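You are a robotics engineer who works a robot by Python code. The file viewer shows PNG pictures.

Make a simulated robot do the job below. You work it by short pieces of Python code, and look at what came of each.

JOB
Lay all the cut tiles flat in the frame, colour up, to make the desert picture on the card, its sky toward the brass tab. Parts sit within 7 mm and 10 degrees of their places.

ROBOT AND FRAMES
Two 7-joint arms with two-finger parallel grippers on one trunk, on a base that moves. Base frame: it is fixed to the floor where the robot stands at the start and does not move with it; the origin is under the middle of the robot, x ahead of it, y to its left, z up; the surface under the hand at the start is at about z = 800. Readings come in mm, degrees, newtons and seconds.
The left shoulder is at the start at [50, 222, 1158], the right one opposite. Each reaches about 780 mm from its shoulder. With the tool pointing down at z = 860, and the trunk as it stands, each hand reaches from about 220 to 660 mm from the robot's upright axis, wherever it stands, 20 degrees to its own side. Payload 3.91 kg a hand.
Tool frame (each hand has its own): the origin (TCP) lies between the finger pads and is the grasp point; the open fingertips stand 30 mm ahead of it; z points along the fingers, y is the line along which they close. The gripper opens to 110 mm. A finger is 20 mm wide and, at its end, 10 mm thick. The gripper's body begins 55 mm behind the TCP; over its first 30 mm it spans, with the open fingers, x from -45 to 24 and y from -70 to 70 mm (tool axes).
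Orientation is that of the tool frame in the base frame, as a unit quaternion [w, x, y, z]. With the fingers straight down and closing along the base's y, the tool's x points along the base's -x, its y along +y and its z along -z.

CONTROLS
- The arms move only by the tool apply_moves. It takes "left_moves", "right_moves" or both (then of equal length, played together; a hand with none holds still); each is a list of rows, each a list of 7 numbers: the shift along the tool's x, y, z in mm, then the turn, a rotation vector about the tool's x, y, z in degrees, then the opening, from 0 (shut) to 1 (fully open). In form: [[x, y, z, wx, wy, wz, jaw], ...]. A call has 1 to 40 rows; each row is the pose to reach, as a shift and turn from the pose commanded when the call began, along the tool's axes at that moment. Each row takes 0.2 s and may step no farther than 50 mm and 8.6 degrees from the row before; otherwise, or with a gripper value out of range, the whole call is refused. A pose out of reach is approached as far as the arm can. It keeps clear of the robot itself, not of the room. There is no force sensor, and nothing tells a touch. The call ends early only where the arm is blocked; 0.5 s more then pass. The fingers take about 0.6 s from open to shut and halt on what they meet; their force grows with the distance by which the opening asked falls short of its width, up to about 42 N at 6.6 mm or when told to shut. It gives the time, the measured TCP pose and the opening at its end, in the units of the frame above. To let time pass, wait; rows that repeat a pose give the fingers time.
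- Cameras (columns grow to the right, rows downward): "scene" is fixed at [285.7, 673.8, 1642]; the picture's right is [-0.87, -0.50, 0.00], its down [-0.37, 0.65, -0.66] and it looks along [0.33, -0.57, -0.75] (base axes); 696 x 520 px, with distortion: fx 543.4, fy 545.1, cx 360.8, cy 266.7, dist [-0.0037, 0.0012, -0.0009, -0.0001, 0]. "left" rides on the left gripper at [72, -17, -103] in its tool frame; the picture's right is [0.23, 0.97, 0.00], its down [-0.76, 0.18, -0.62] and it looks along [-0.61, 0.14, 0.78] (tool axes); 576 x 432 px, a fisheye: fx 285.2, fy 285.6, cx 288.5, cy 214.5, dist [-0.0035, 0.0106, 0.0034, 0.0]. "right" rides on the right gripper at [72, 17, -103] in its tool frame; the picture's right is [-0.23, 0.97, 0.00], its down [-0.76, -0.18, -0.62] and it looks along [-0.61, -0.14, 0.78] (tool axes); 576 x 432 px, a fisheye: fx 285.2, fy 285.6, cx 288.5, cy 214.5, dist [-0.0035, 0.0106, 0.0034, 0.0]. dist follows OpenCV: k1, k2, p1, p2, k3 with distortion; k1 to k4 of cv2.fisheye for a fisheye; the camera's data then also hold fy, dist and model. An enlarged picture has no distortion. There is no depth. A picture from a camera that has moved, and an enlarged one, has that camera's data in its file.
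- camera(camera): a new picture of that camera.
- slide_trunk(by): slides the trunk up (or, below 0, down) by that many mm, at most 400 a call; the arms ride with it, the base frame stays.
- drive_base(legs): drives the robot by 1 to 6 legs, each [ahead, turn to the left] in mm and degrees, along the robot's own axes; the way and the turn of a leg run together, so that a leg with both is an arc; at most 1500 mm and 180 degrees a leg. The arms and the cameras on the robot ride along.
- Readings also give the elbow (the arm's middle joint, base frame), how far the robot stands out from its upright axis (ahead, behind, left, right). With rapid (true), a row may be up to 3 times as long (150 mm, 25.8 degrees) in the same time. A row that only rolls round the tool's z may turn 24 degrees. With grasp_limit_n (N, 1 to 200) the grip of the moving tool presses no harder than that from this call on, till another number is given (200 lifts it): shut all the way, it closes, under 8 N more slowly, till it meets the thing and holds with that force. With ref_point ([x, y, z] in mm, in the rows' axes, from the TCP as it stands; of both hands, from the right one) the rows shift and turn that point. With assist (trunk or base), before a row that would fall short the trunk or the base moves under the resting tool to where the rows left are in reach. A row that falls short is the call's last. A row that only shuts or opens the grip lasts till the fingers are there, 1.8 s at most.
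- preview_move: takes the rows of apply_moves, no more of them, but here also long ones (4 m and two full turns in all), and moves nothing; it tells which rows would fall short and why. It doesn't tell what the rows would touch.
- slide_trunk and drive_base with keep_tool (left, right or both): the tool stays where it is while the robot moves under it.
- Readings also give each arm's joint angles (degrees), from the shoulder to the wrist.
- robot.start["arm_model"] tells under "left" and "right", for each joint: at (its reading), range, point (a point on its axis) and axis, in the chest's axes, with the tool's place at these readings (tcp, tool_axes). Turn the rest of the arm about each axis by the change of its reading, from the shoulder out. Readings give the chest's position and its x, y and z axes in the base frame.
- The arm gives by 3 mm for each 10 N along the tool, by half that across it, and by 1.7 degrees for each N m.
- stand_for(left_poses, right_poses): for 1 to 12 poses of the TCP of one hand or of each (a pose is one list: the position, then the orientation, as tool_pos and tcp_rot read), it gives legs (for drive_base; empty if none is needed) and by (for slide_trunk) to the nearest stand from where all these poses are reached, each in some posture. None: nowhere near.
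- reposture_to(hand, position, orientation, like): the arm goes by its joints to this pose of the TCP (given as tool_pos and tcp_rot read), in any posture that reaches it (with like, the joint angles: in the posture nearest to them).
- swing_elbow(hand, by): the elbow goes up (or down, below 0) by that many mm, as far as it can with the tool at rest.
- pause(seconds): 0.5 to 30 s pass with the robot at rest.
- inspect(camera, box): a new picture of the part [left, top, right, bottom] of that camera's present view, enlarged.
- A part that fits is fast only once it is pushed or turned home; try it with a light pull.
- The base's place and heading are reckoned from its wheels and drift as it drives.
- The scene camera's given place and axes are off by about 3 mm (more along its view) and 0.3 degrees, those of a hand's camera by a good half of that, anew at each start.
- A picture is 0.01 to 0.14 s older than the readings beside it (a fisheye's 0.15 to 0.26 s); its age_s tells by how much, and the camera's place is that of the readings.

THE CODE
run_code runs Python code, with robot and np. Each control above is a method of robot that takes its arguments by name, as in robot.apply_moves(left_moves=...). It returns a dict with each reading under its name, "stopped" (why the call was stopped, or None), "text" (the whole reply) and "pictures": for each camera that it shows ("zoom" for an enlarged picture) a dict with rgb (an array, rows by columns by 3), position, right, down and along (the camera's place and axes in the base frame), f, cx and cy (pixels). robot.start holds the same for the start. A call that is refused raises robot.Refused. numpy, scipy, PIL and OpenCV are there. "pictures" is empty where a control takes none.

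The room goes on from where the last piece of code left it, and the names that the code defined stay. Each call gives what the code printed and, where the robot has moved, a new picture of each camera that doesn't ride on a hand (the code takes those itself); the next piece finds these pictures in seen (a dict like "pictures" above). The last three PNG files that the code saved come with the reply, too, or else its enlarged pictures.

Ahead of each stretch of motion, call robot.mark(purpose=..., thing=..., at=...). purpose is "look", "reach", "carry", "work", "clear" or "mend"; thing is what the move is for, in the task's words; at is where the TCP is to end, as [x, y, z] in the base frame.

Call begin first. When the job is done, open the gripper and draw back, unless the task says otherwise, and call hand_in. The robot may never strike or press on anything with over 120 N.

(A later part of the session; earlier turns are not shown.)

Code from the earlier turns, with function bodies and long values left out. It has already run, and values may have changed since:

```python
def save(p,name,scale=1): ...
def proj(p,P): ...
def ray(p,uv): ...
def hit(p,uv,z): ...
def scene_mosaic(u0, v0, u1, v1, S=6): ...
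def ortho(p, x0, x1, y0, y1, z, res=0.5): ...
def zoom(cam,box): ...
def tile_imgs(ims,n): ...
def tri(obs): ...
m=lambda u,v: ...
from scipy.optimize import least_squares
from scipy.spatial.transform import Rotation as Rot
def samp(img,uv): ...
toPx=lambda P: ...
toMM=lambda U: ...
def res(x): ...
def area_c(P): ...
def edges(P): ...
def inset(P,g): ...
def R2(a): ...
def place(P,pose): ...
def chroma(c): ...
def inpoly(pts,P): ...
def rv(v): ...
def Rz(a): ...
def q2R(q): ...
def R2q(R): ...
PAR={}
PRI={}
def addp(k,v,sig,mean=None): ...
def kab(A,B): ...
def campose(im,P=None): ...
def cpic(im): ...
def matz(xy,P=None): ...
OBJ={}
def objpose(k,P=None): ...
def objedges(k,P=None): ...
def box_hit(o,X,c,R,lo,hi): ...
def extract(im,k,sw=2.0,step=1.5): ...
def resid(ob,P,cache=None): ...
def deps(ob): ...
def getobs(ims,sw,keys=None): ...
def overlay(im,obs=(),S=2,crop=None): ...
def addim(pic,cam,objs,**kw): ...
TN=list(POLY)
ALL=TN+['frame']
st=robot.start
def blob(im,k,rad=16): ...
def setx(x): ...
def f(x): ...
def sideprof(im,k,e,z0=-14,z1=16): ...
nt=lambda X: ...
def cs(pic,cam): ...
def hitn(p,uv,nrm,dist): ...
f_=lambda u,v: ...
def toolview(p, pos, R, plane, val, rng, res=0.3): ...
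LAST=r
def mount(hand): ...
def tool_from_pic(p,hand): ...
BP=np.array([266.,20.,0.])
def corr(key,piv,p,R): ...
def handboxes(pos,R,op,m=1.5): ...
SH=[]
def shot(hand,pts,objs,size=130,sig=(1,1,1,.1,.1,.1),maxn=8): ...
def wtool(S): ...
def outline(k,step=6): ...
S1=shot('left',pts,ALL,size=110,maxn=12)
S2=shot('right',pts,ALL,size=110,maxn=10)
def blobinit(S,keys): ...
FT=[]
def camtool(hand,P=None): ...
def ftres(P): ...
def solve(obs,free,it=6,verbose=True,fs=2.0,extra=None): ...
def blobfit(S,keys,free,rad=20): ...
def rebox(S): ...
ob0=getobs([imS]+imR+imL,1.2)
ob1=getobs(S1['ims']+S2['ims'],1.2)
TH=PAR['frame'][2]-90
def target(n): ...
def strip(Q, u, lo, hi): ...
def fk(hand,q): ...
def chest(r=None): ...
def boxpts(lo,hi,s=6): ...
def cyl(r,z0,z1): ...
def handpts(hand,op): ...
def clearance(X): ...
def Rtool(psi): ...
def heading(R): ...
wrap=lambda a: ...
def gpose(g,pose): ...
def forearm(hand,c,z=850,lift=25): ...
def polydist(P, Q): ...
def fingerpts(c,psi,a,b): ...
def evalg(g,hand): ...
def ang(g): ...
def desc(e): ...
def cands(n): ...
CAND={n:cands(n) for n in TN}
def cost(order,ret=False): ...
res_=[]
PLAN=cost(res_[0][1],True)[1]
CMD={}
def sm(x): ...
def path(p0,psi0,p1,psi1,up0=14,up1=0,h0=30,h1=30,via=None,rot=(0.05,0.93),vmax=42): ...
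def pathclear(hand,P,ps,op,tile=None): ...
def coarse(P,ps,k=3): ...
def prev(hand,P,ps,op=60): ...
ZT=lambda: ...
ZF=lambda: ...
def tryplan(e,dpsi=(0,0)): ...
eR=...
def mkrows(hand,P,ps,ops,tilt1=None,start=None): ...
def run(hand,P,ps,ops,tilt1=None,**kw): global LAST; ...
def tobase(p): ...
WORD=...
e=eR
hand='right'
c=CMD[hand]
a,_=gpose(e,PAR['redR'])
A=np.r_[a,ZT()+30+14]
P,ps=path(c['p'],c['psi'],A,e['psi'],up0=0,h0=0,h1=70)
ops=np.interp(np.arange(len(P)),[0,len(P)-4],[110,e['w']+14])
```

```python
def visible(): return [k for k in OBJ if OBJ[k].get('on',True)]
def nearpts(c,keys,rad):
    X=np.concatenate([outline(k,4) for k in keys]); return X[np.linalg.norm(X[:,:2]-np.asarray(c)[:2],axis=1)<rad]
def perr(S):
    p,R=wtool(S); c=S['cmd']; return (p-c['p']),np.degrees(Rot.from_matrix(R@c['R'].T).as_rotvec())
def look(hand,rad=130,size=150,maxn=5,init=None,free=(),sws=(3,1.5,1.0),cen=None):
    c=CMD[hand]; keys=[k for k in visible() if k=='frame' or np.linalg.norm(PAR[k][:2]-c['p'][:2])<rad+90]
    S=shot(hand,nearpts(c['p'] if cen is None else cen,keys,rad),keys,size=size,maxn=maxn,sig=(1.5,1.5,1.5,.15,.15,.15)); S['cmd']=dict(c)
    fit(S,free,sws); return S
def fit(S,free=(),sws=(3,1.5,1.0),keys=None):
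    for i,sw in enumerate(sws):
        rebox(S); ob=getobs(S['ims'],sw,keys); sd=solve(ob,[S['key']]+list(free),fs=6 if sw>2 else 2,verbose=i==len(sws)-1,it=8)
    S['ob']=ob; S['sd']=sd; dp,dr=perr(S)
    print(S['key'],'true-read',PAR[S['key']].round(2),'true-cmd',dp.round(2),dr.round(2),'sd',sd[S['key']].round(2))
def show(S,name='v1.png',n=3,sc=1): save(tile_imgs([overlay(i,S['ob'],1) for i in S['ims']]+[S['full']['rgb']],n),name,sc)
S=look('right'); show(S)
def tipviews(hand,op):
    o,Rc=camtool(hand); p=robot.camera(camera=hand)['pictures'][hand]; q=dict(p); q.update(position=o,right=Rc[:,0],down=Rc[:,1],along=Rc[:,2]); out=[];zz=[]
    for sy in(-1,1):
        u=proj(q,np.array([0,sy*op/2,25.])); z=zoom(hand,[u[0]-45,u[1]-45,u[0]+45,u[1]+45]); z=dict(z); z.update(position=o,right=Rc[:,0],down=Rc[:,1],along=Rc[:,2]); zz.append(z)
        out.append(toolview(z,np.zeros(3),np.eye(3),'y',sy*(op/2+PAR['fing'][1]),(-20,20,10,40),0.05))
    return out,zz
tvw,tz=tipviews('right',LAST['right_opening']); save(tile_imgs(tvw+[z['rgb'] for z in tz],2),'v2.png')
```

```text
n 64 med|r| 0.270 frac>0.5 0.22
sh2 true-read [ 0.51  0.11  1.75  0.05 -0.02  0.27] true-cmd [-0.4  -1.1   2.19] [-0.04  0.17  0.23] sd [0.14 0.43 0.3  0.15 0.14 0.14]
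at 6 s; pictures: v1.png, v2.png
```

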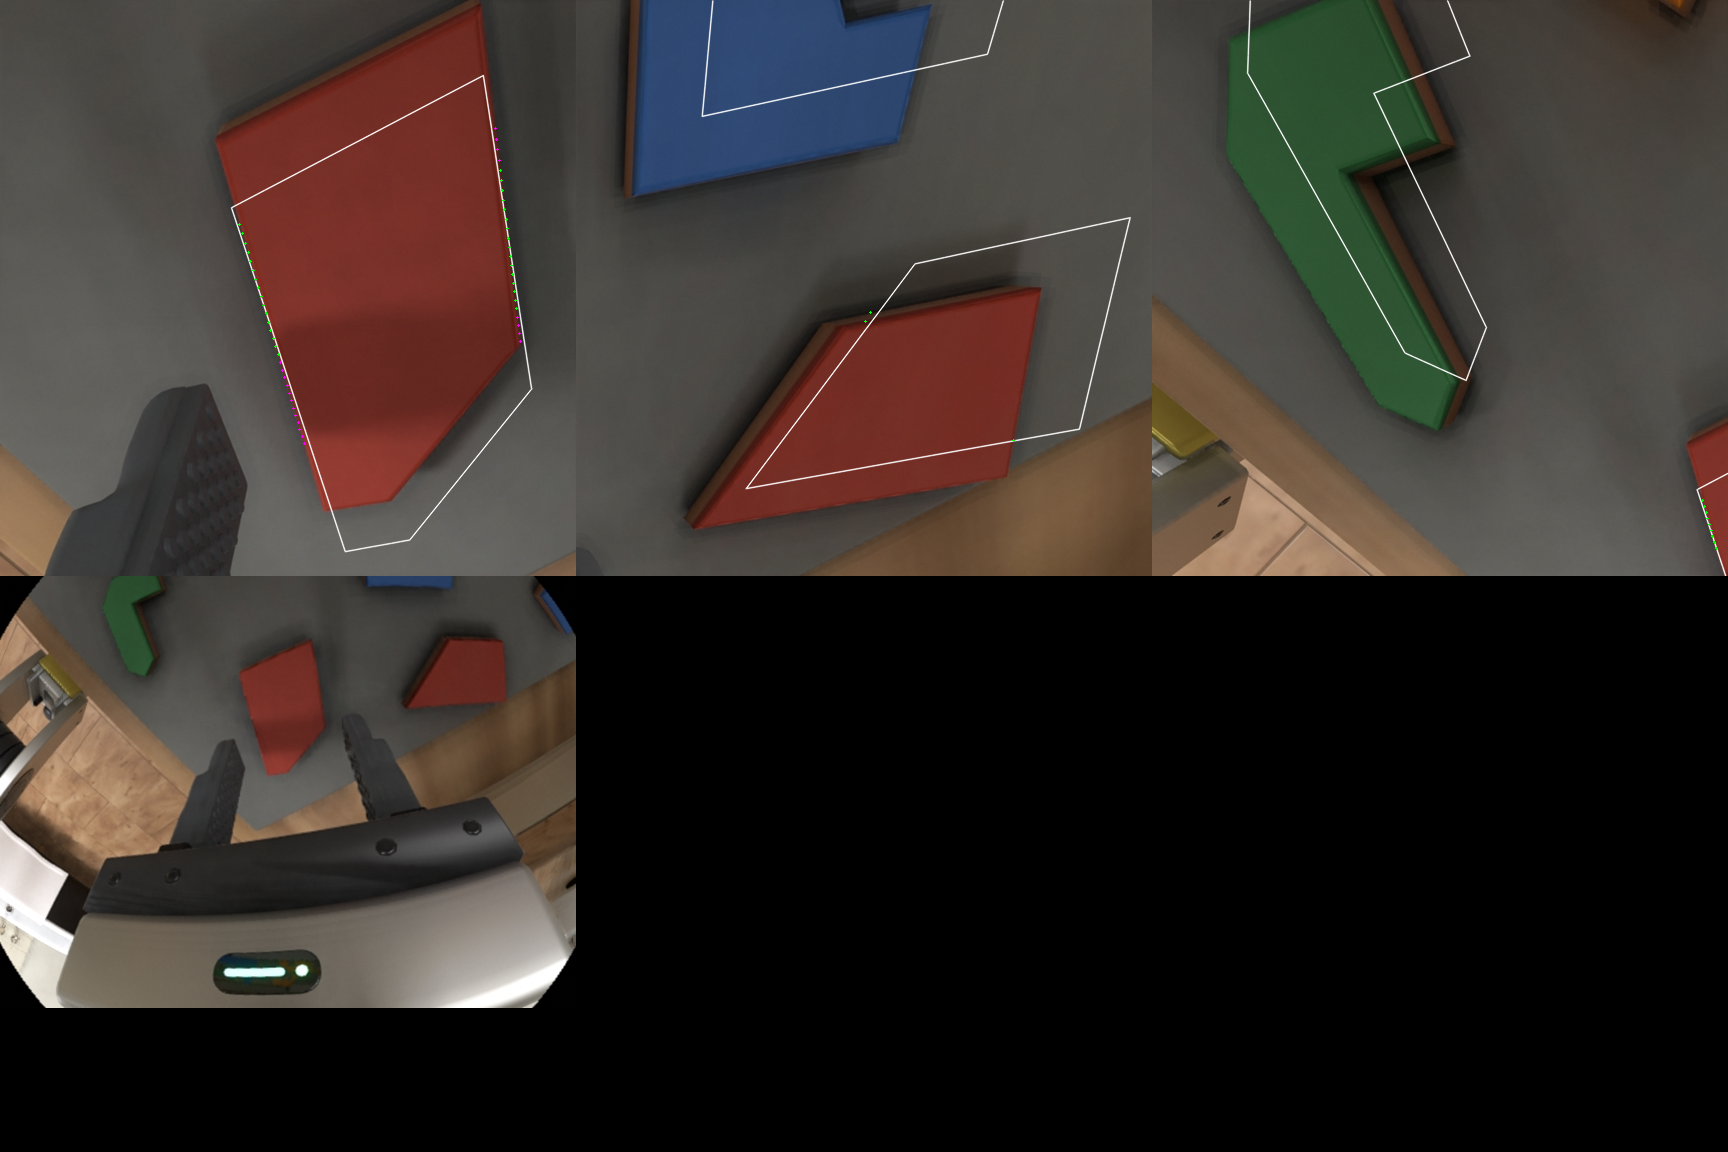

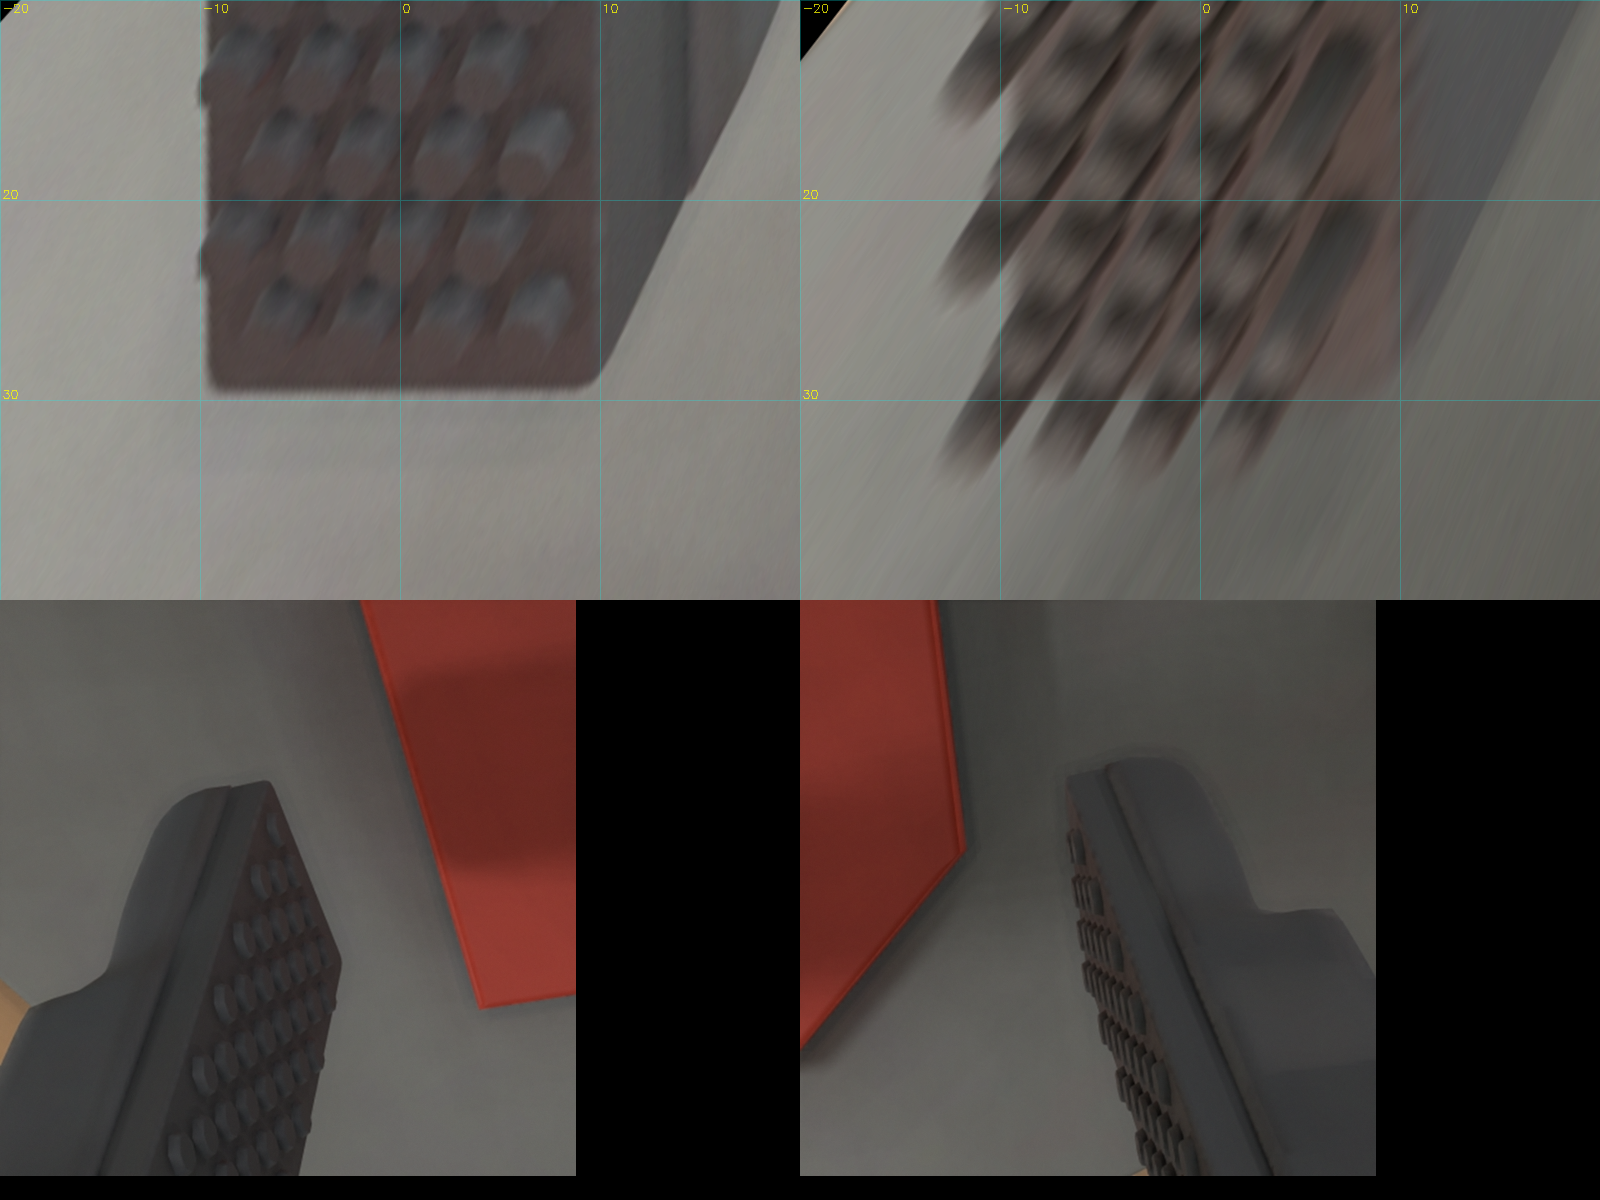

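```python
print(LAST['text'])
PRI[S['key']]=(np.zeros(6),np.array([10,10,10,.5,.5,.5])); PAR[S['key']][:]=0
print(blobinit(S,['redR','redL']))
keys=S['imf']['objs']
solve([],[S['key']],extra=[blobfit(S,['redR','redL'],[S['key']],25)],it=15); print(PAR[S['key']])
fit(S,sws=(6,4,2,1)); show(S)
```

```text
t: 5.5
left_tool_pos: [494.6, 275.8, 1147.4]
left_tcp_rot: [0.0, -0.085, 0.996, -0.001]
left_opening: 110.2
left_joint angles: [-12.4, 127.8, 46.3, 130.1, -43.6, 85.9, -121.8]
left_elbow: [291.6, 480.7, 1344.9]
right_tool_pos: [567.2, -228.2, 866.8]
right_tcp_rot: [0.0, 0.778, 0.628, -0.001]
right_opening: 55.0
right_joint angles: [67.5, 85.9, -93.6, 139.5, -111.3, 74.8, -11.5]
right_elbow: [442.1, -474.6, 1141.7]
right joints allow a turn about the tool's z of: [180.0, -160.0]
trunk travel left (down, up): [-400.0, 82.0]
robot x, y, heading: [266.7, 20.7, 9.9]
stands out: [322.0, 293.0, 518.0, 580.0]
chest position: [266.2, 22.3, 1157.9]
chest axes: [[0.9854, 0.1702, 0.0], [-0.1702, 0.9854, 0.0], [0.0, 0.0, 1.0]]
[('redR', array([ 1.8, 10.3])), ('redL', array([-16. ,  -4.6]))]
n 1 med|r| 0.000 frac>0.5 0.00
[ 2.93072586 15.56053296 23.18293464  0.04420425 -0.0396581   0.25040201]
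n 145 med|r| 0.125 frac>0.5 0.17
sh2 true-read [ 7.24  5.9  16.3   1.89  1.11  0.17] true-cmd [ 6.36  4.65 16.75] [1.81 1.29 0.13] sd [0.35 0.24 0.35 0.18 0.22 0.06]
at 6 s; pictures: v1.png
```

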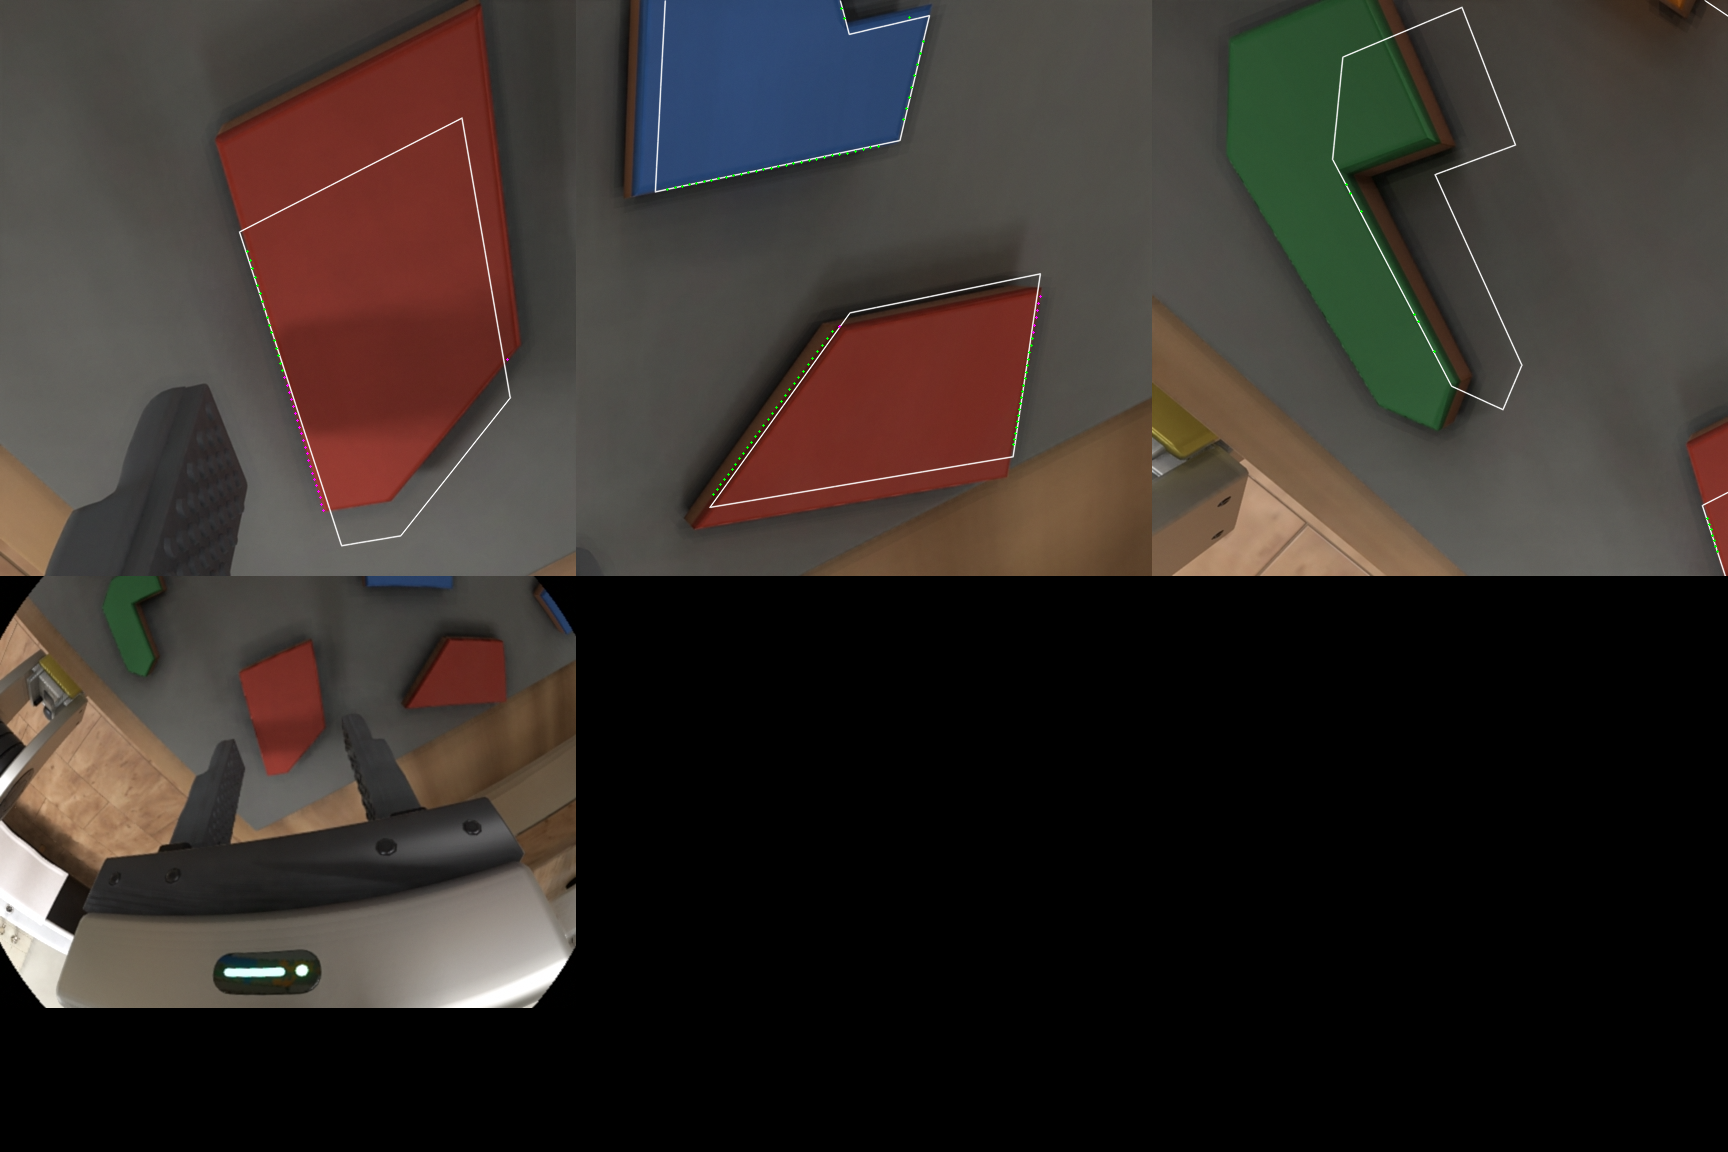

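```python
PAR[S['key']][:]=0
p2=robot.camera(camera='right')['pictures']['right']
print({k:v for k,v in p2.items() if k!='rgb'},{k:v for k,v in S['full'].items() if k!='rgb'})
print([{k:v for k,v in i['pic'].items() if k!='rgb'} for i in S['ims']])
im2=dict(S['imf']); im2['pic']=p2; im2['objs']=ALL; S['imf']['objs']=ALL
save(np.concatenate([overlay(S['imf'],(),2)[:600],overlay(im2,(),2)[:600]]),'v1.png')
```

```text
{'position': array([ 600.9, -161.5,  970.4]), 'right': array([ 0.9036, -0.4284, -0.0026]), 'down': array([-0.333 , -0.7062,  0.6249]), 'along': array([-0.2696, -0.5637, -0.7807]), 'f': 285.2, 'cx': 288.5, 'cy': 214.5, 'fy': 285.6, 'dist': array([-0.0035,  0.0106,  0.0034,  0.    ]), 'model': 'fisheye', 'age_s': 0.217} {'position': array([ 600.9, -161.5,  970.4]), 'right': array([ 0.9036, -0.4284, -0.0026]), 'down': array([-0.333 , -0.7062,  0.6249]), 'along': array([-0.2696, -0.5637, -0.7807]), 'f': 285.2, 'cx': 288.5, 'cy': 214.5, 'fy': 285.6, 'dist': array([-0.0035,  0.0106,  0.0034,  0.    ]), 'model': 'fisheye', 'age_s': 0.217}
[{'position': array([ 600.9, -161.5,  970.4]), 'right': array([ 0.9036, -0.4284, -0.0026]), 'down': array([-0.333 , -0.7062,  0.6249]), 'along': array([-0.2696, -0.5637, -0.7807]), 'f': 954.1, 'cx': 393.3, 'cy': 559.9, 'age_s': 0.217}, {'position': array([ 600.9, -161.5,  970.4]), 'right': array([ 0.9036, -0.4284, -0.0026]), 'down': array([-0.333 , -0.7062,  0.6249]), 'along': array([-0.2696, -0.5637, -0.7807]), 'f': 572.1, 'cx': -138.6, 'cy': 708.2, 'age_s': 0.217}, {'position': array([ 600.9, -161.5,  970.4]), 'right': array([ 0.9036, -0.4284, -0.0026]), 'down': array([-0.333 , -0.7062,  0.6249]), 'along': array([-0.2696, -0.5637, -0.7807]), 'f': 628.3, 'cx': 651.5, 'cy': 721.3, 'age_s': 0.217}]
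at 6 s; pictures: v1.png
```

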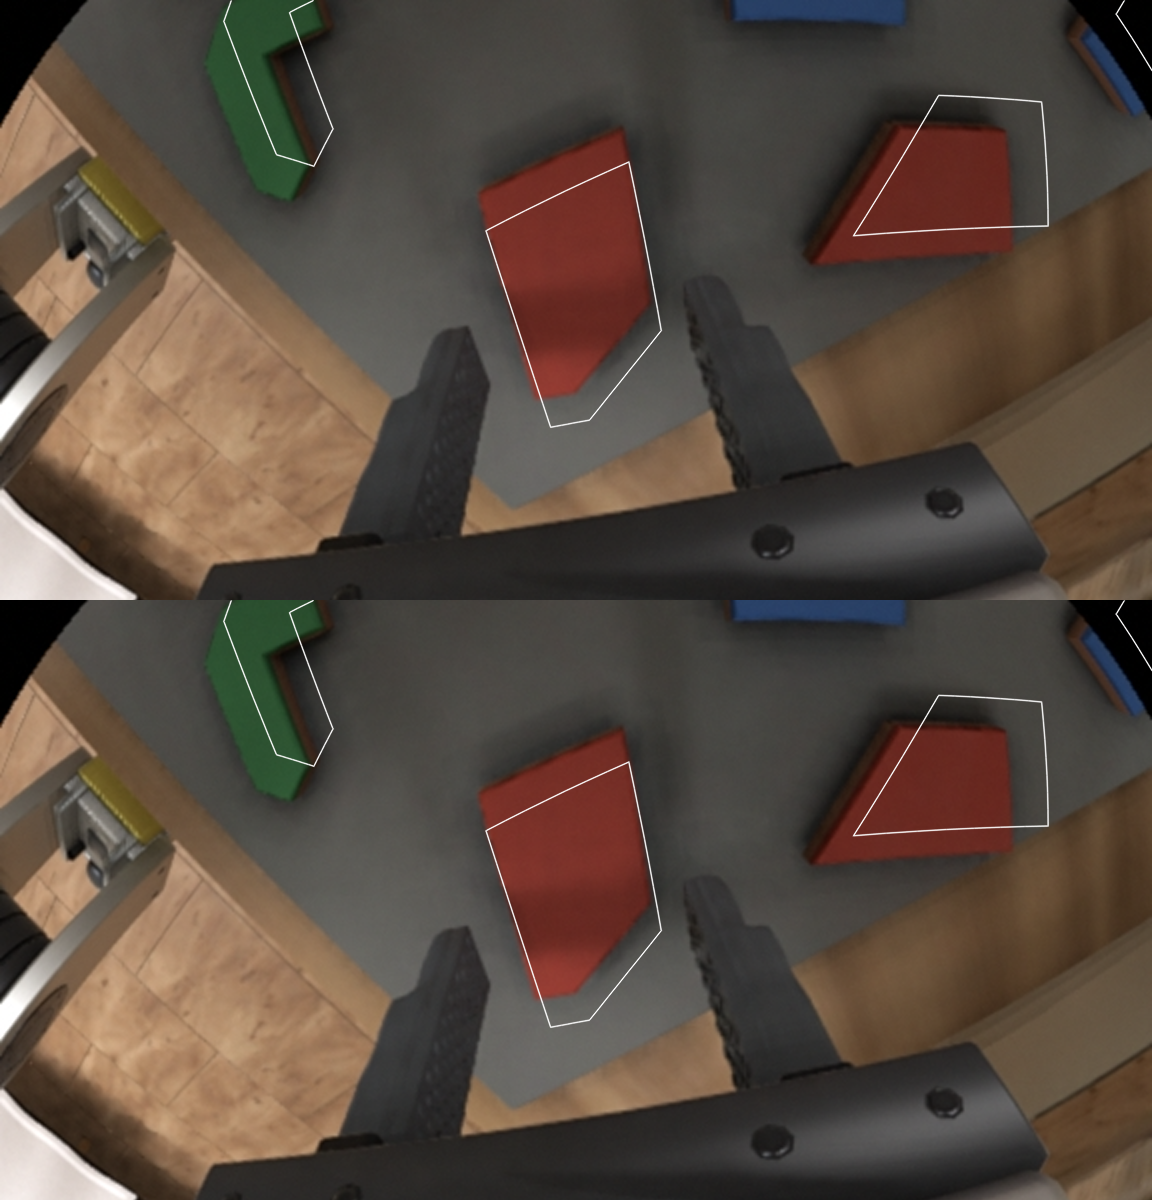

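```python
pc=cpic(S['imf'])
def vtx(k):
    t,Ro=objpose(k);A=objedges(k)[0]; return np.c_[A,np.full(len(A),9.7)]@Ro.T+t
pairs=[('redR',(486,231),(481,197)),('redR',(629,162),(624,134)),('redR',(661,330),(651,301)),('redR',(590,419),(577,392)),('redR',(551,427),(539,398)),
('redL',(939,95),(897,128)),('redL',(1042,102),(1005,131)),('redL',(1048,226),(1012,250)),('redL',(854,236),(814,265)),
('armR',(314,166),(291,200)),('armR',(277,154),(257,188)),('armR',(333,129),(309,164)),('armR',(290,12),(268,54))]
X=[];U=[]
for k,a,b in pairs:
    W=vtx(k); u=proj(pc,W); i=np.linalg.norm(u-(np.array(a)+.5)/2+.5,axis=1).argmin(); X.append(W[i]);U.append((np.array(b)+.5)/2-.5)
X=np.array(X);U=np.array(U)
print((hit(pc,U,X[0,2])-X)[:,:2].round(1))
def f(x,m):
    PAR[S['key']]=x; return (proj(cpic(S['imf']),X[m])-U[m]).ravel()
for m in(slice(0,13),slice(0,5),slice(5,13)):
    s=least_squares(f,np.zeros(6),args=(m,)); print(s.x.round(2),s.fun.round(1))
PAR[S['key']]=np.zeros(6)
z=zoom('scene',[390,140,520,250]); imz=addim(z,'scene',ALL); save(overlay(imz,(),2),'v1.png')
```

```text
[[  3.6   8.7]
 [  2.    7.1]
 [  0.9  10. ]
 [  1.2  11.4]
 [  2.1  11.7]
 [-15.5  -5.8]
 [-16.   -5.9]
 [-16.3  -4.3]
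 [-13.9  -4.8]
 [-11.9  -4.2]
 [-11.3  -4.3]
 [-11.5  -4.3]
 [-11.1  -5.7]]
[  9.63  17.59  12.66 -14.32   2.58   1.45] [ -2.9  21.7  -6.7  23.5  -8.    7.9  -3.9  -3.1  -2.2  -3.    8.6  -3.6
   5.2  -2.4  -4.3  -9.8   1.  -12.5   6.6  -6.3   3.9  -5.3   5.8  -5.2
  -2.2  -6.5]
[-1.58 -6.81  6.24 -0.4  -1.15  2.05] [ 0.2  0.2 -0.1 -0.3 -0.1  0.3  0.2 -0.3 -0.3  0.1]
[12.82  4.66  1.58  0.7  -0.84  0.79] [ 0.6 -0.7 -0.4 -0.4 -0.1  0.8 -0.6  0.2  0.5  0.1 -0.1  0.3  0.2  0.5
 -0.2 -0.8]
at 6 s; pictures: v1.png
```

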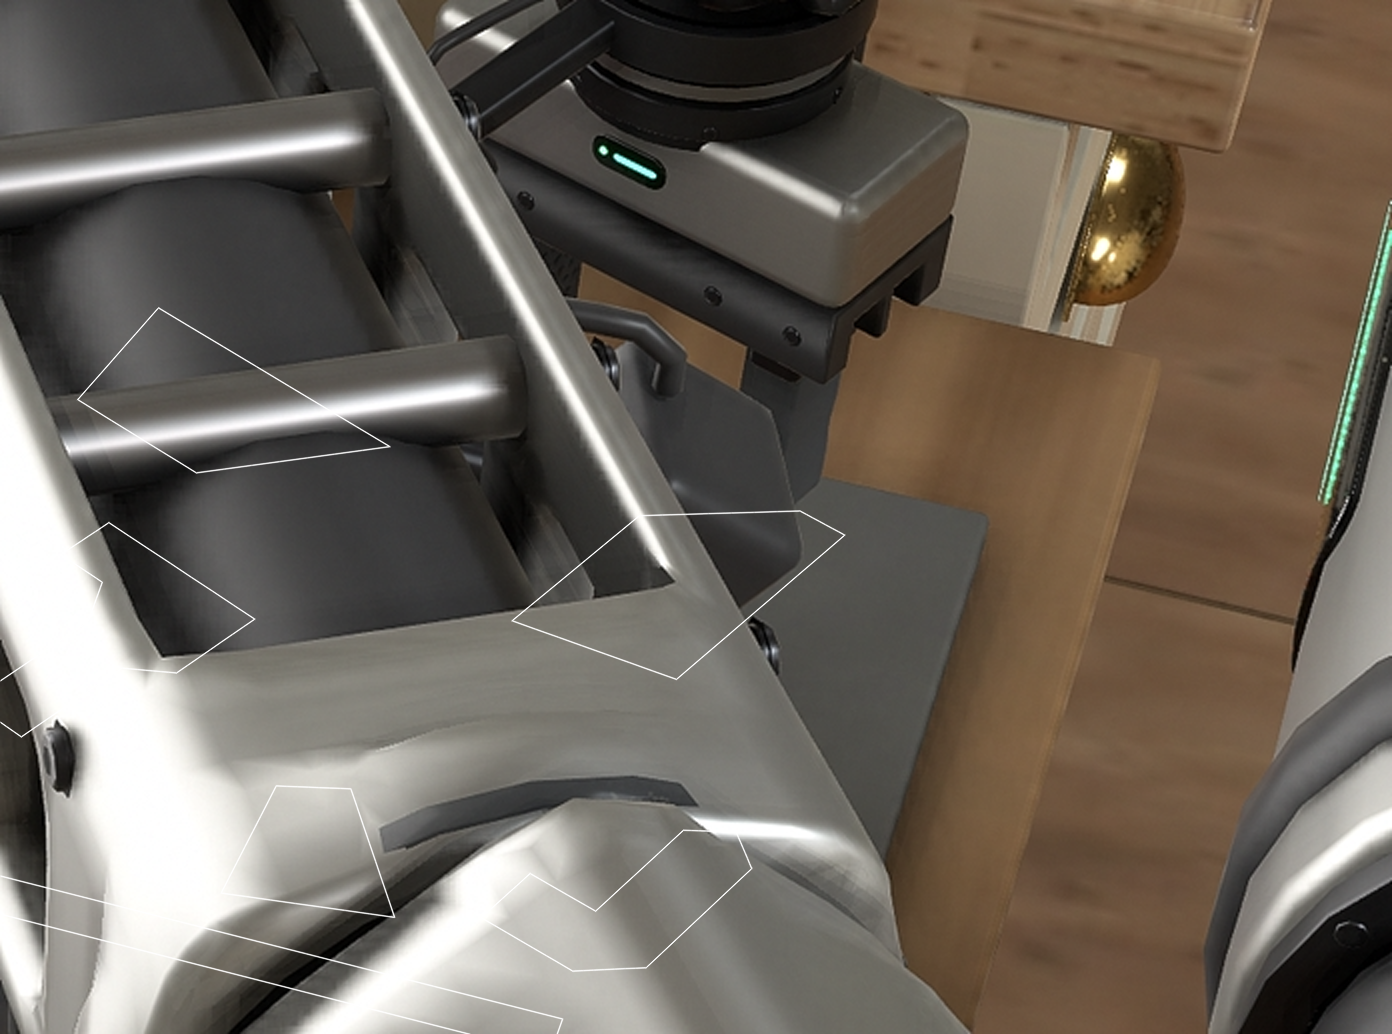

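```python
Ln=robot.camera(camera='left')['pictures']['left']; print(Ln['position'],S1['full']['position'])
a=S1['full']['rgb'];b=Ln['rgb']
save(np.concatenate([a[:290,:480],b[:290,:480]]),'v1.png',3)
s0=robot.start['pictures']['scene']['rgb']; s1=robot.camera(camera='scene')['pictures']['scene']['rgb']
save(np.concatenate([s0[120:520,60:520],s1[120:520,60:520]],1),'v2.png',2)
```

```text
[ 426.3  245.9 1253.1] [ 427.5  247.4 1252. ]
at 6 s; pictures: v1.png, v2.png
```

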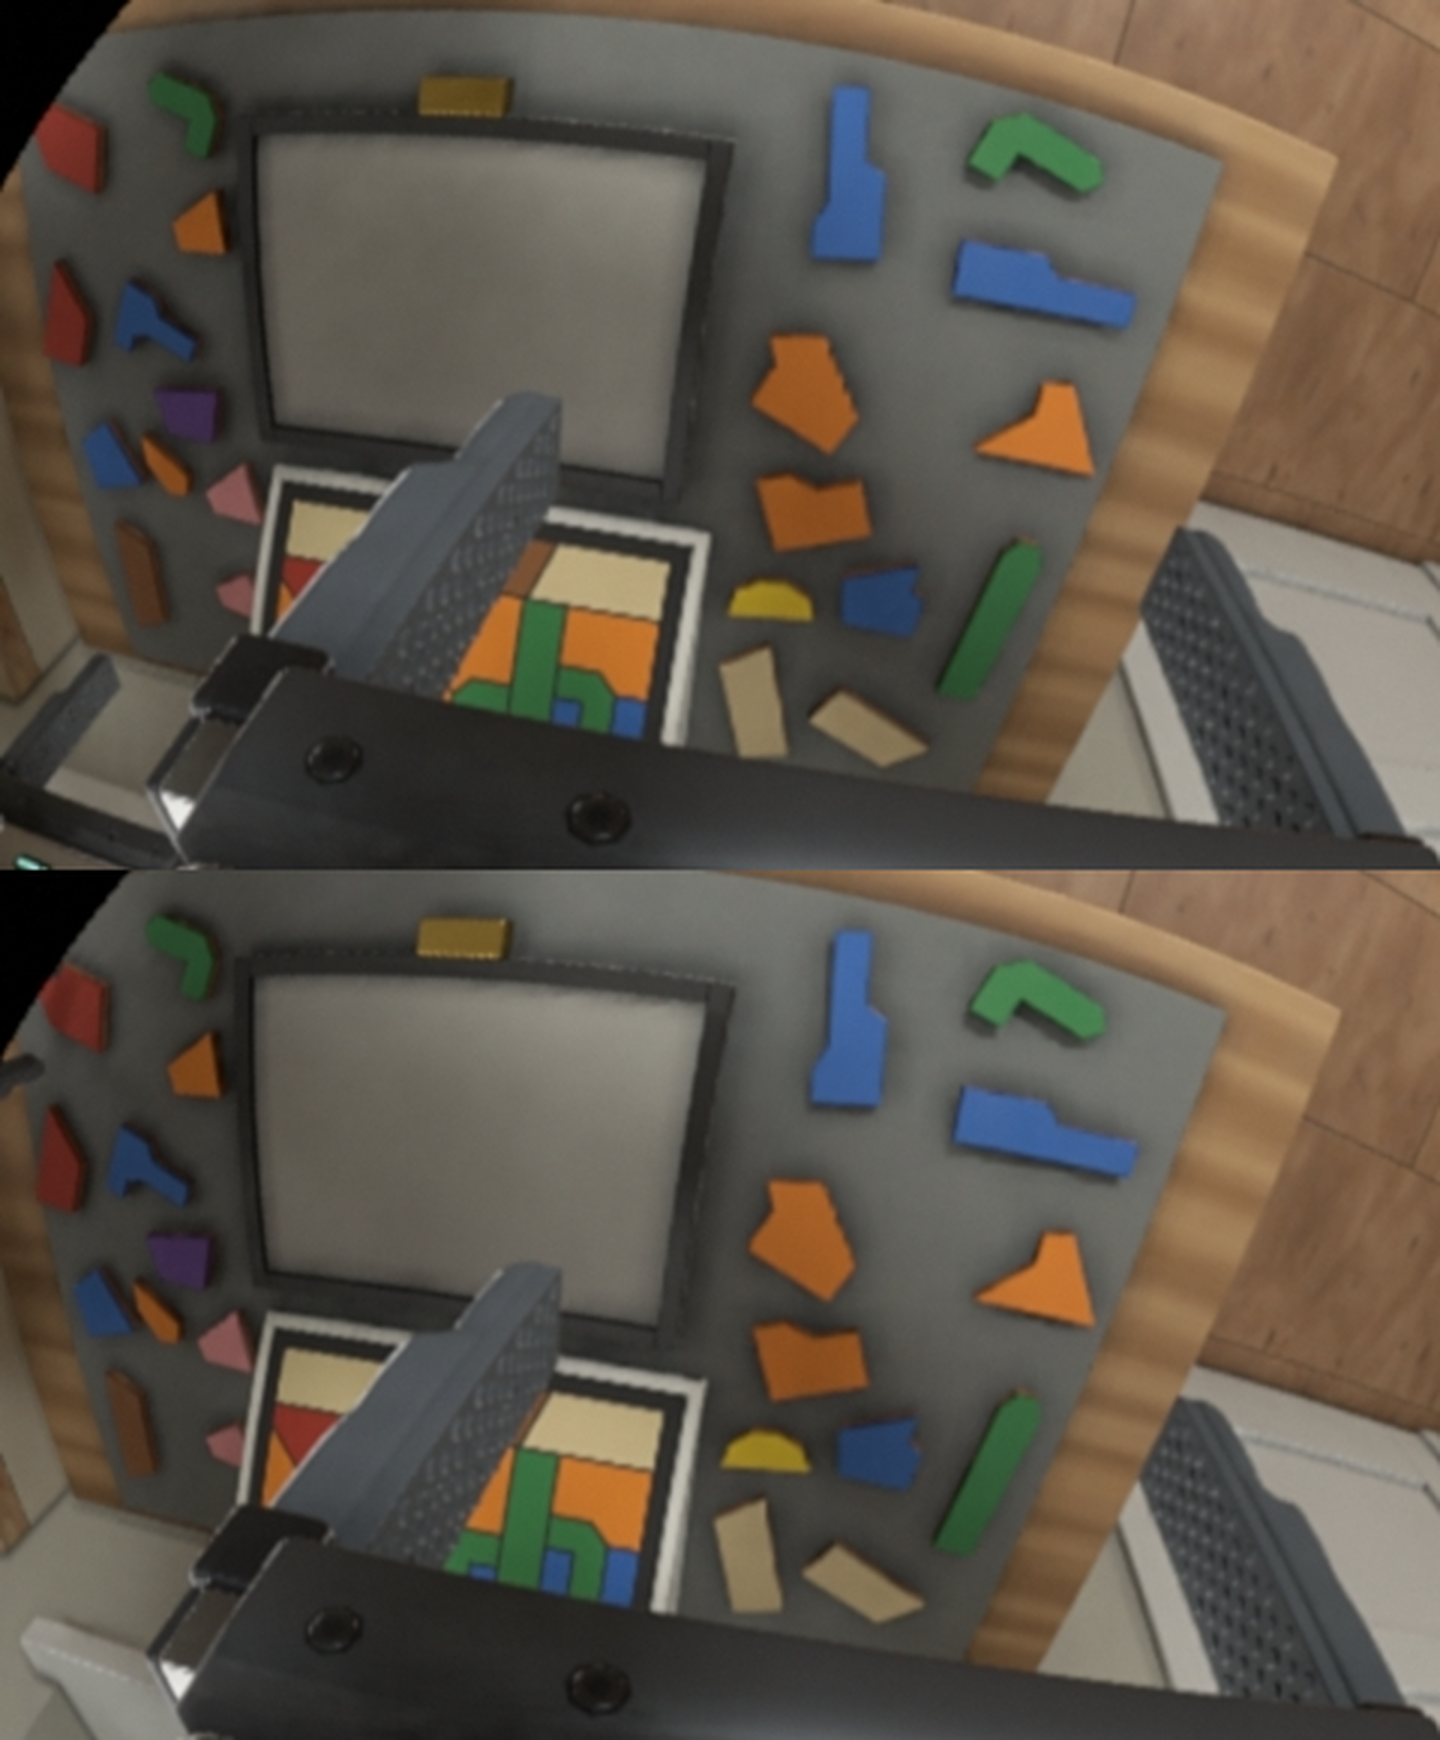

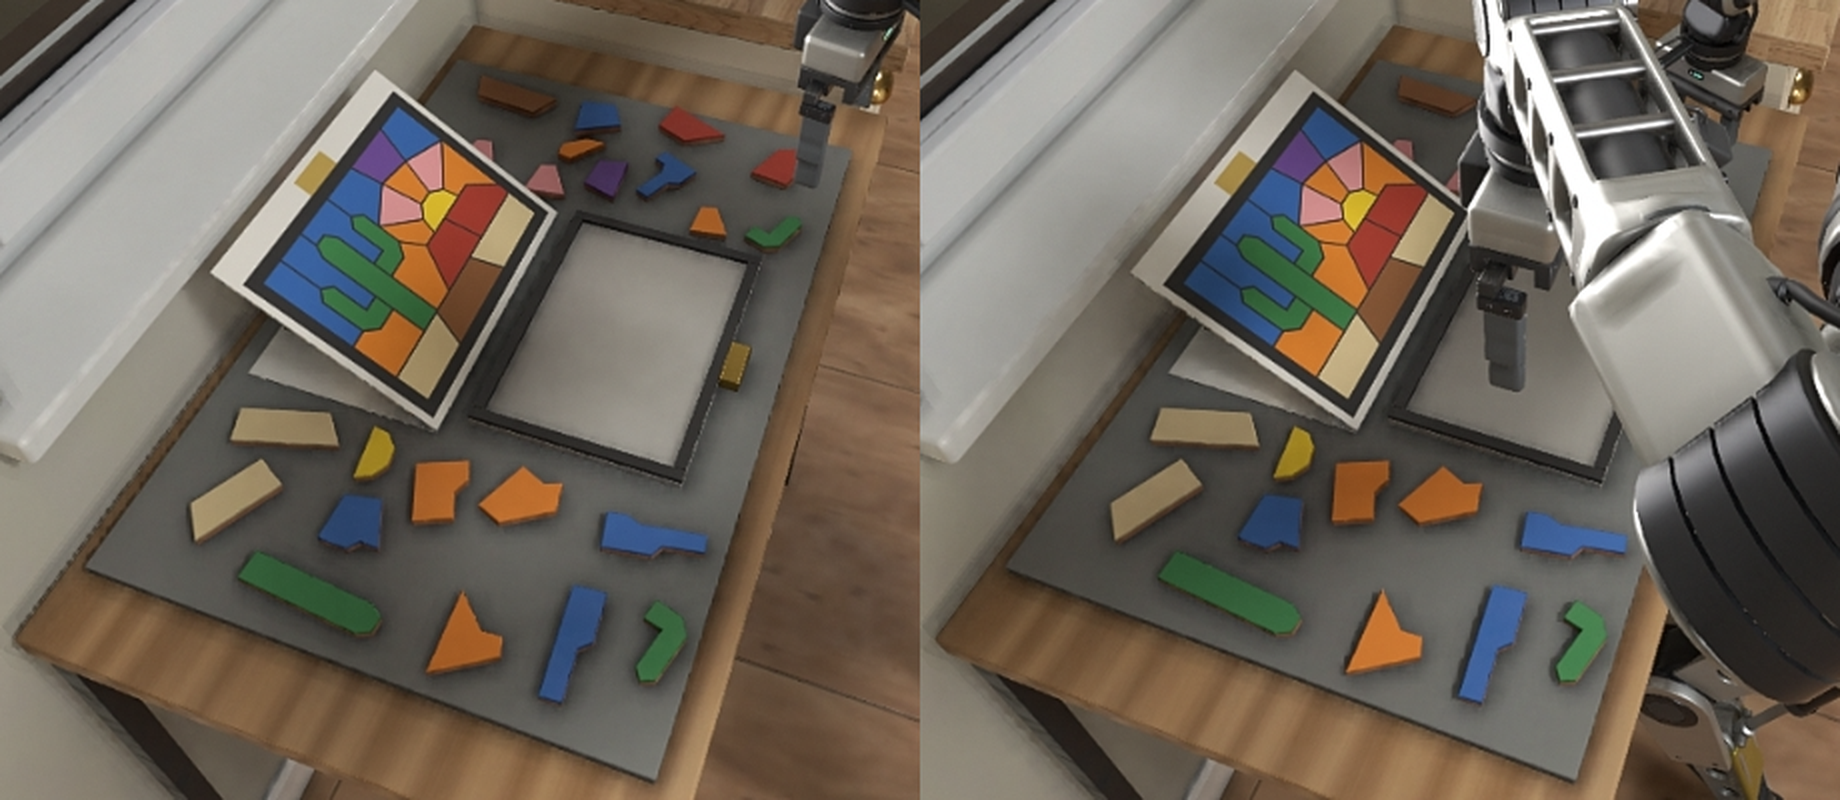

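```python
addp('base_old',PAR['base1'].copy(),[15,15,1,.2,.2,1],mean=np.zeros(6))
for Sx in(S1,S2):
    for im in Sx['ims']+[Sx['imf']]: im['corr']=[(Sx['key'],Sx['pos']),('base_old',BP)]
oldb=PAR['base1'].copy(); PAR['base1']=np.array([0,4.,0,0,0,0]); PRI['base1']=(np.zeros(6),np.array([8,8,.3,.03,.03,1]))
CUR={n:n for n in TN}
def newpose(n,kind,v,sig):
    OBJ[CUR[n]]['on']=False; k='%s#%d'%(n,sum(1 for q in OBJ if q.split('#')[0]==n)); OBJ[k]=dict(name=n,kind=kind); addp(k,v,sig); CUR[n]=k; return k
k=newpose('redR','mat',PAR['redR']+[15,15,-2],[10,10,10])
for im in S['ims']+[S['imf']]: im['objs']=[k if q=='redR' else q for q in im['objs']]
PAR[S['key']]=np.array([0.,0,0,0,0,0]); PRI[S['key']]=(np.zeros(6),np.array([1.5,1.5,1.5,.15,.15,.15]))
def f(x):
    PAR['base1'][[0,1,5]]=x; return (proj(cpic(S['imf']),X[5:])-U[5:]).ravel()
s=least_squares(f,np.zeros(3)); print(s.x,s.fun.round(1))
PAR[k][:]=PAR['redR']; dlt=kab(X[:5,:2]-PAR['redR'][:2],hit(cpic(S['imf']),U[:5],X[0,2])[:,:2]); PAR[k]=np.r_[dlt[:2],PAR['redR'][2]+dlt[2]]; PRI[k]=(PAR[k].copy(),np.full(3,10.)); print(PAR[k]-PAR['redR'])
fit(S,[k],sws=(3,2,1)); print(PAR[k]-PAR['redR'])
S3=shot('left',np.concatenate([outline(q) for q in visible()]),visible(),size=110,maxn=10); S3['cmd']=dict(CMD['left'])
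solve([],[S3['key']],extra=[blobfit(S3,[q for q in TN if q!='redR'],[S3['key']])],it=15); fit(S3,sws=(2.5,1.5,1.2))
GS=['c_scene','c_left','c_right','z0','mt','tc','rr','g','fdim','bias','fing','base1']
sd=solve(ob0+ob1+S['ob']+S3['ob'],ALL+GS+['sh0L','sh0R','base_old',k]+[q['key'] for q in SH])
for q in GS+['frame',S['key'],S3['key']]: print(q,PAR[q].round(3),sd[q].round(2))
show(S)
```

```text
[-3.69922697  0.15748734  0.43431525] [ 3.3 -0.5  3.3  0.1  2.8  2.   0.5  1.1 -1.3  0.6 -2.   0.7 -1.8  0.9
 -3.  -0.9]
[15.62480991 14.48534009 -1.19161739]
n 420 med|r| 0.045 frac>0.5 0.00
sh2 true-read [ 0.55  0.42  2.2   0.13  0.04 -0.19] true-cmd [13.26  3.91  2.56] [0.04 0.25 0.49] sd [0.08 0.06 0.08 0.06 0.05 0.01]
[15.35491971 14.10915558 -1.73506912]
n 1 med|r| 0.000 frac>0.5 0.00
n 4979 med|r| 0.126 frac>0.5 0.05
sh3 true-read [ 3.64  0.49 -1.54 -0.   -0.04 -0.26] true-cmd [11.02  4.52  0.51] [ 0.04 -0.14  0.58] sd [0.07 0.05 0.06 0.01 0.01 0.  ]
n 22402 med|r| 0.087 frac>0.5 0.04
c_scene [ 1.54   0.738  1.957  0.19   0.311 -0.028] [1.01 0.73 0.94 0.02 0.05 0.06]
c_left [-0.691 -0.222  2.759  0.168 -0.137  0.099] [0.22 0.3  0.95 0.06 0.07 0.06]
c_right [-1.477 -0.276  1.959 -0.17   0.083  0.114] [0.23 0.3  0.95 0.07 0.07 0.06]
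z0 [813.156] [0.96]
mt [-0.001  0.004] [0.02 0.02]
tc [2.56] [0.09]
rr [0.485] [0.15]
g [0.66] [0.01]
fdim [130.472  90.488  11.344   8.866   5.04 ] [0.05 0.04 0.04 0.11 0.1 ]
bias [-0.139 -0.266 -0.243] [0.05 0.03 0.04]
fing [ 9.699  0.617 29.73 ] [0.09 0.35 0.29]
base1 [-1.3    1.692 -0.031 -0.005 -0.003  0.182] [1.12 1.15 0.29 0.03 0.03 0.1 ]
frame [594.122  76.403  99.859] [0.65 0.56 0.08]
sh2 [-0.472  0.132  2.167  0.079  0.051  0.059] [1.06 0.94 0.54 0.09 0.08 0.09]
sh3 [ 0.19  -0.032 -1.308  0.008 -0.06  -0.009] [0.88 0.85 0.51 0.06 0.06 0.08]
at 6 s; pictures: v1.png
```

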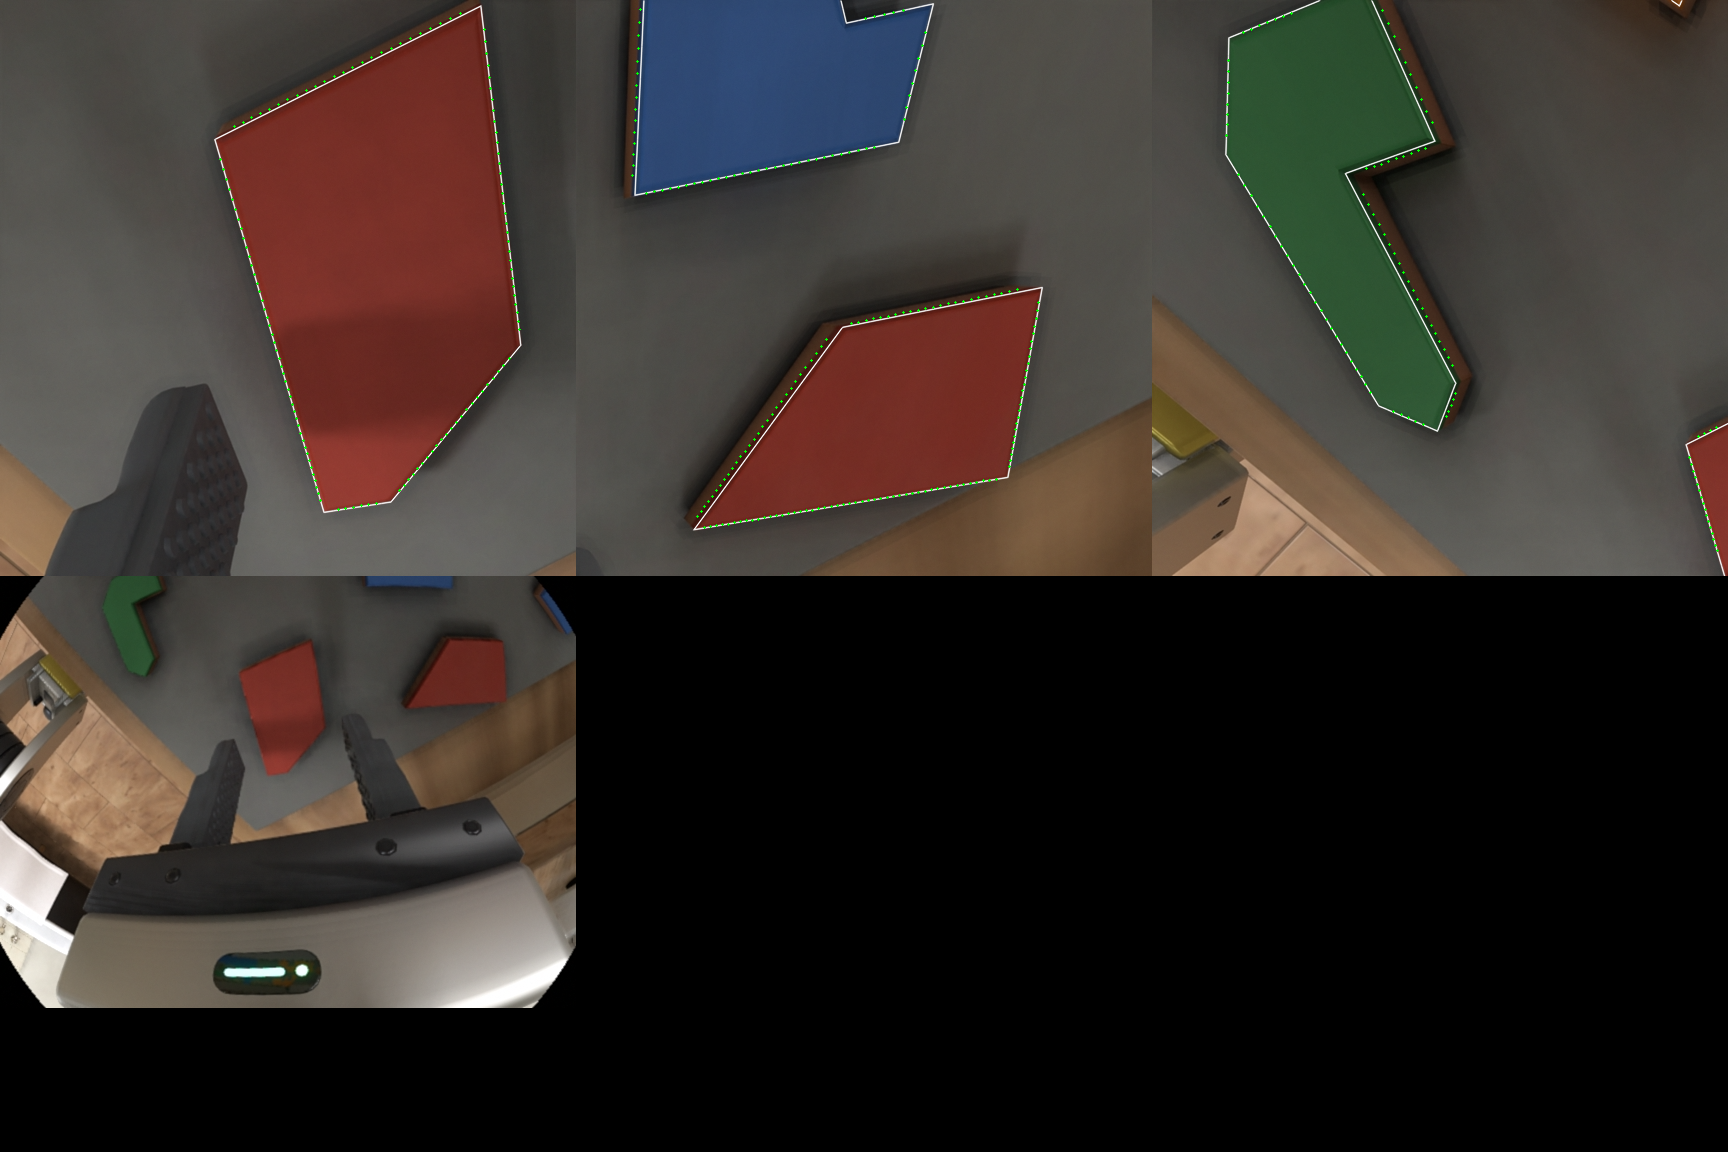

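```python
def addft(hand,z,sy,op,dl,xs,zt):
    Rc=np.stack([z['right'],z['down'],z['along']],1)
    for sx,x in zip((-1,1),xs):
        d=Rc.T@(np.array([x,sy*(op/2+dl),zt])-z['position']); FT.append((hand,d/np.linalg.norm(d),sx,sy,op))
addft('right',tz[0],-1,55.0,0.666,(-9.65,9.8),29.45)
def wait(s=0.5):
    global LAST; LAST=robot.pause(seconds=s)
wait()
Sb=look('right',sws=(3,2,1))
sd=solve(ob0+ob1+S['ob']+S3['ob']+Sb['ob'],ALL+GS+['sh0L','sh0R','base_old',k]+[q['key'] for q in SH])
for q in ['c_left','c_right','z0','fing','base1',S['key'],Sb['key']]: print(q,PAR[q].round(3),sd[q].round(2))
print(ftres(PAR).round(1)); print(perr(S),perr(Sb)); show(Sb)
```

```text
n 266 med|r| 0.033 frac>0.5 0.01
sh4 true-read [-0.74 -0.19  0.87 -0.01 -0.02  0.06] true-cmd [13.37  3.76  1.24] [-0.1   0.19  0.52] sd [0.08 0.07 0.1  0.07 0.06 0.02]
n 22668 med|r| 0.086 frac>0.5 0.04
c_left [-0.7   -0.196  2.566  0.167 -0.134  0.099] [0.22 0.28 0.72 0.06 0.07 0.06]
c_right [-1.485 -0.284  1.78  -0.172  0.091  0.115] [0.22 0.28 0.75 0.06 0.07 0.06]
z0 [813.22] [0.8]
fing [ 9.717  0.699 29.735] [0.08 0.25 0.29]
base1 [-1.512  1.589 -0.01  -0.008 -0.003  0.183] [1.03 1.06 0.28 0.03 0.03 0.09]
sh2 [-0.348  0.093  2.083  0.071  0.065  0.056] [0.84 0.78 0.51 0.08 0.08 0.08]
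sh4 [-0.629 -0.235  0.771 -0.011 -0.016  0.052] [0.84 0.78 0.52 0.09 0.08 0.08]
[ 0.1 -0.1 -0.2 -0.5 -0.3  0.7 -0.4 -0.3 -0.2  0.3 -0.6  0.6  0.7 -0.4
  0.1 -0.   0.1 -0.4  0.2 -0.2]
(array([13.42477376,  3.78939709,  2.48717429]), array([-0.02768351,  0.27286528,  0.48754674])) (array([13.26750219,  3.65208991,  1.17412514]), array([-0.1046959 ,  0.20040768,  0.51583324]))
at 6 s; pictures: scene, v1.png
```

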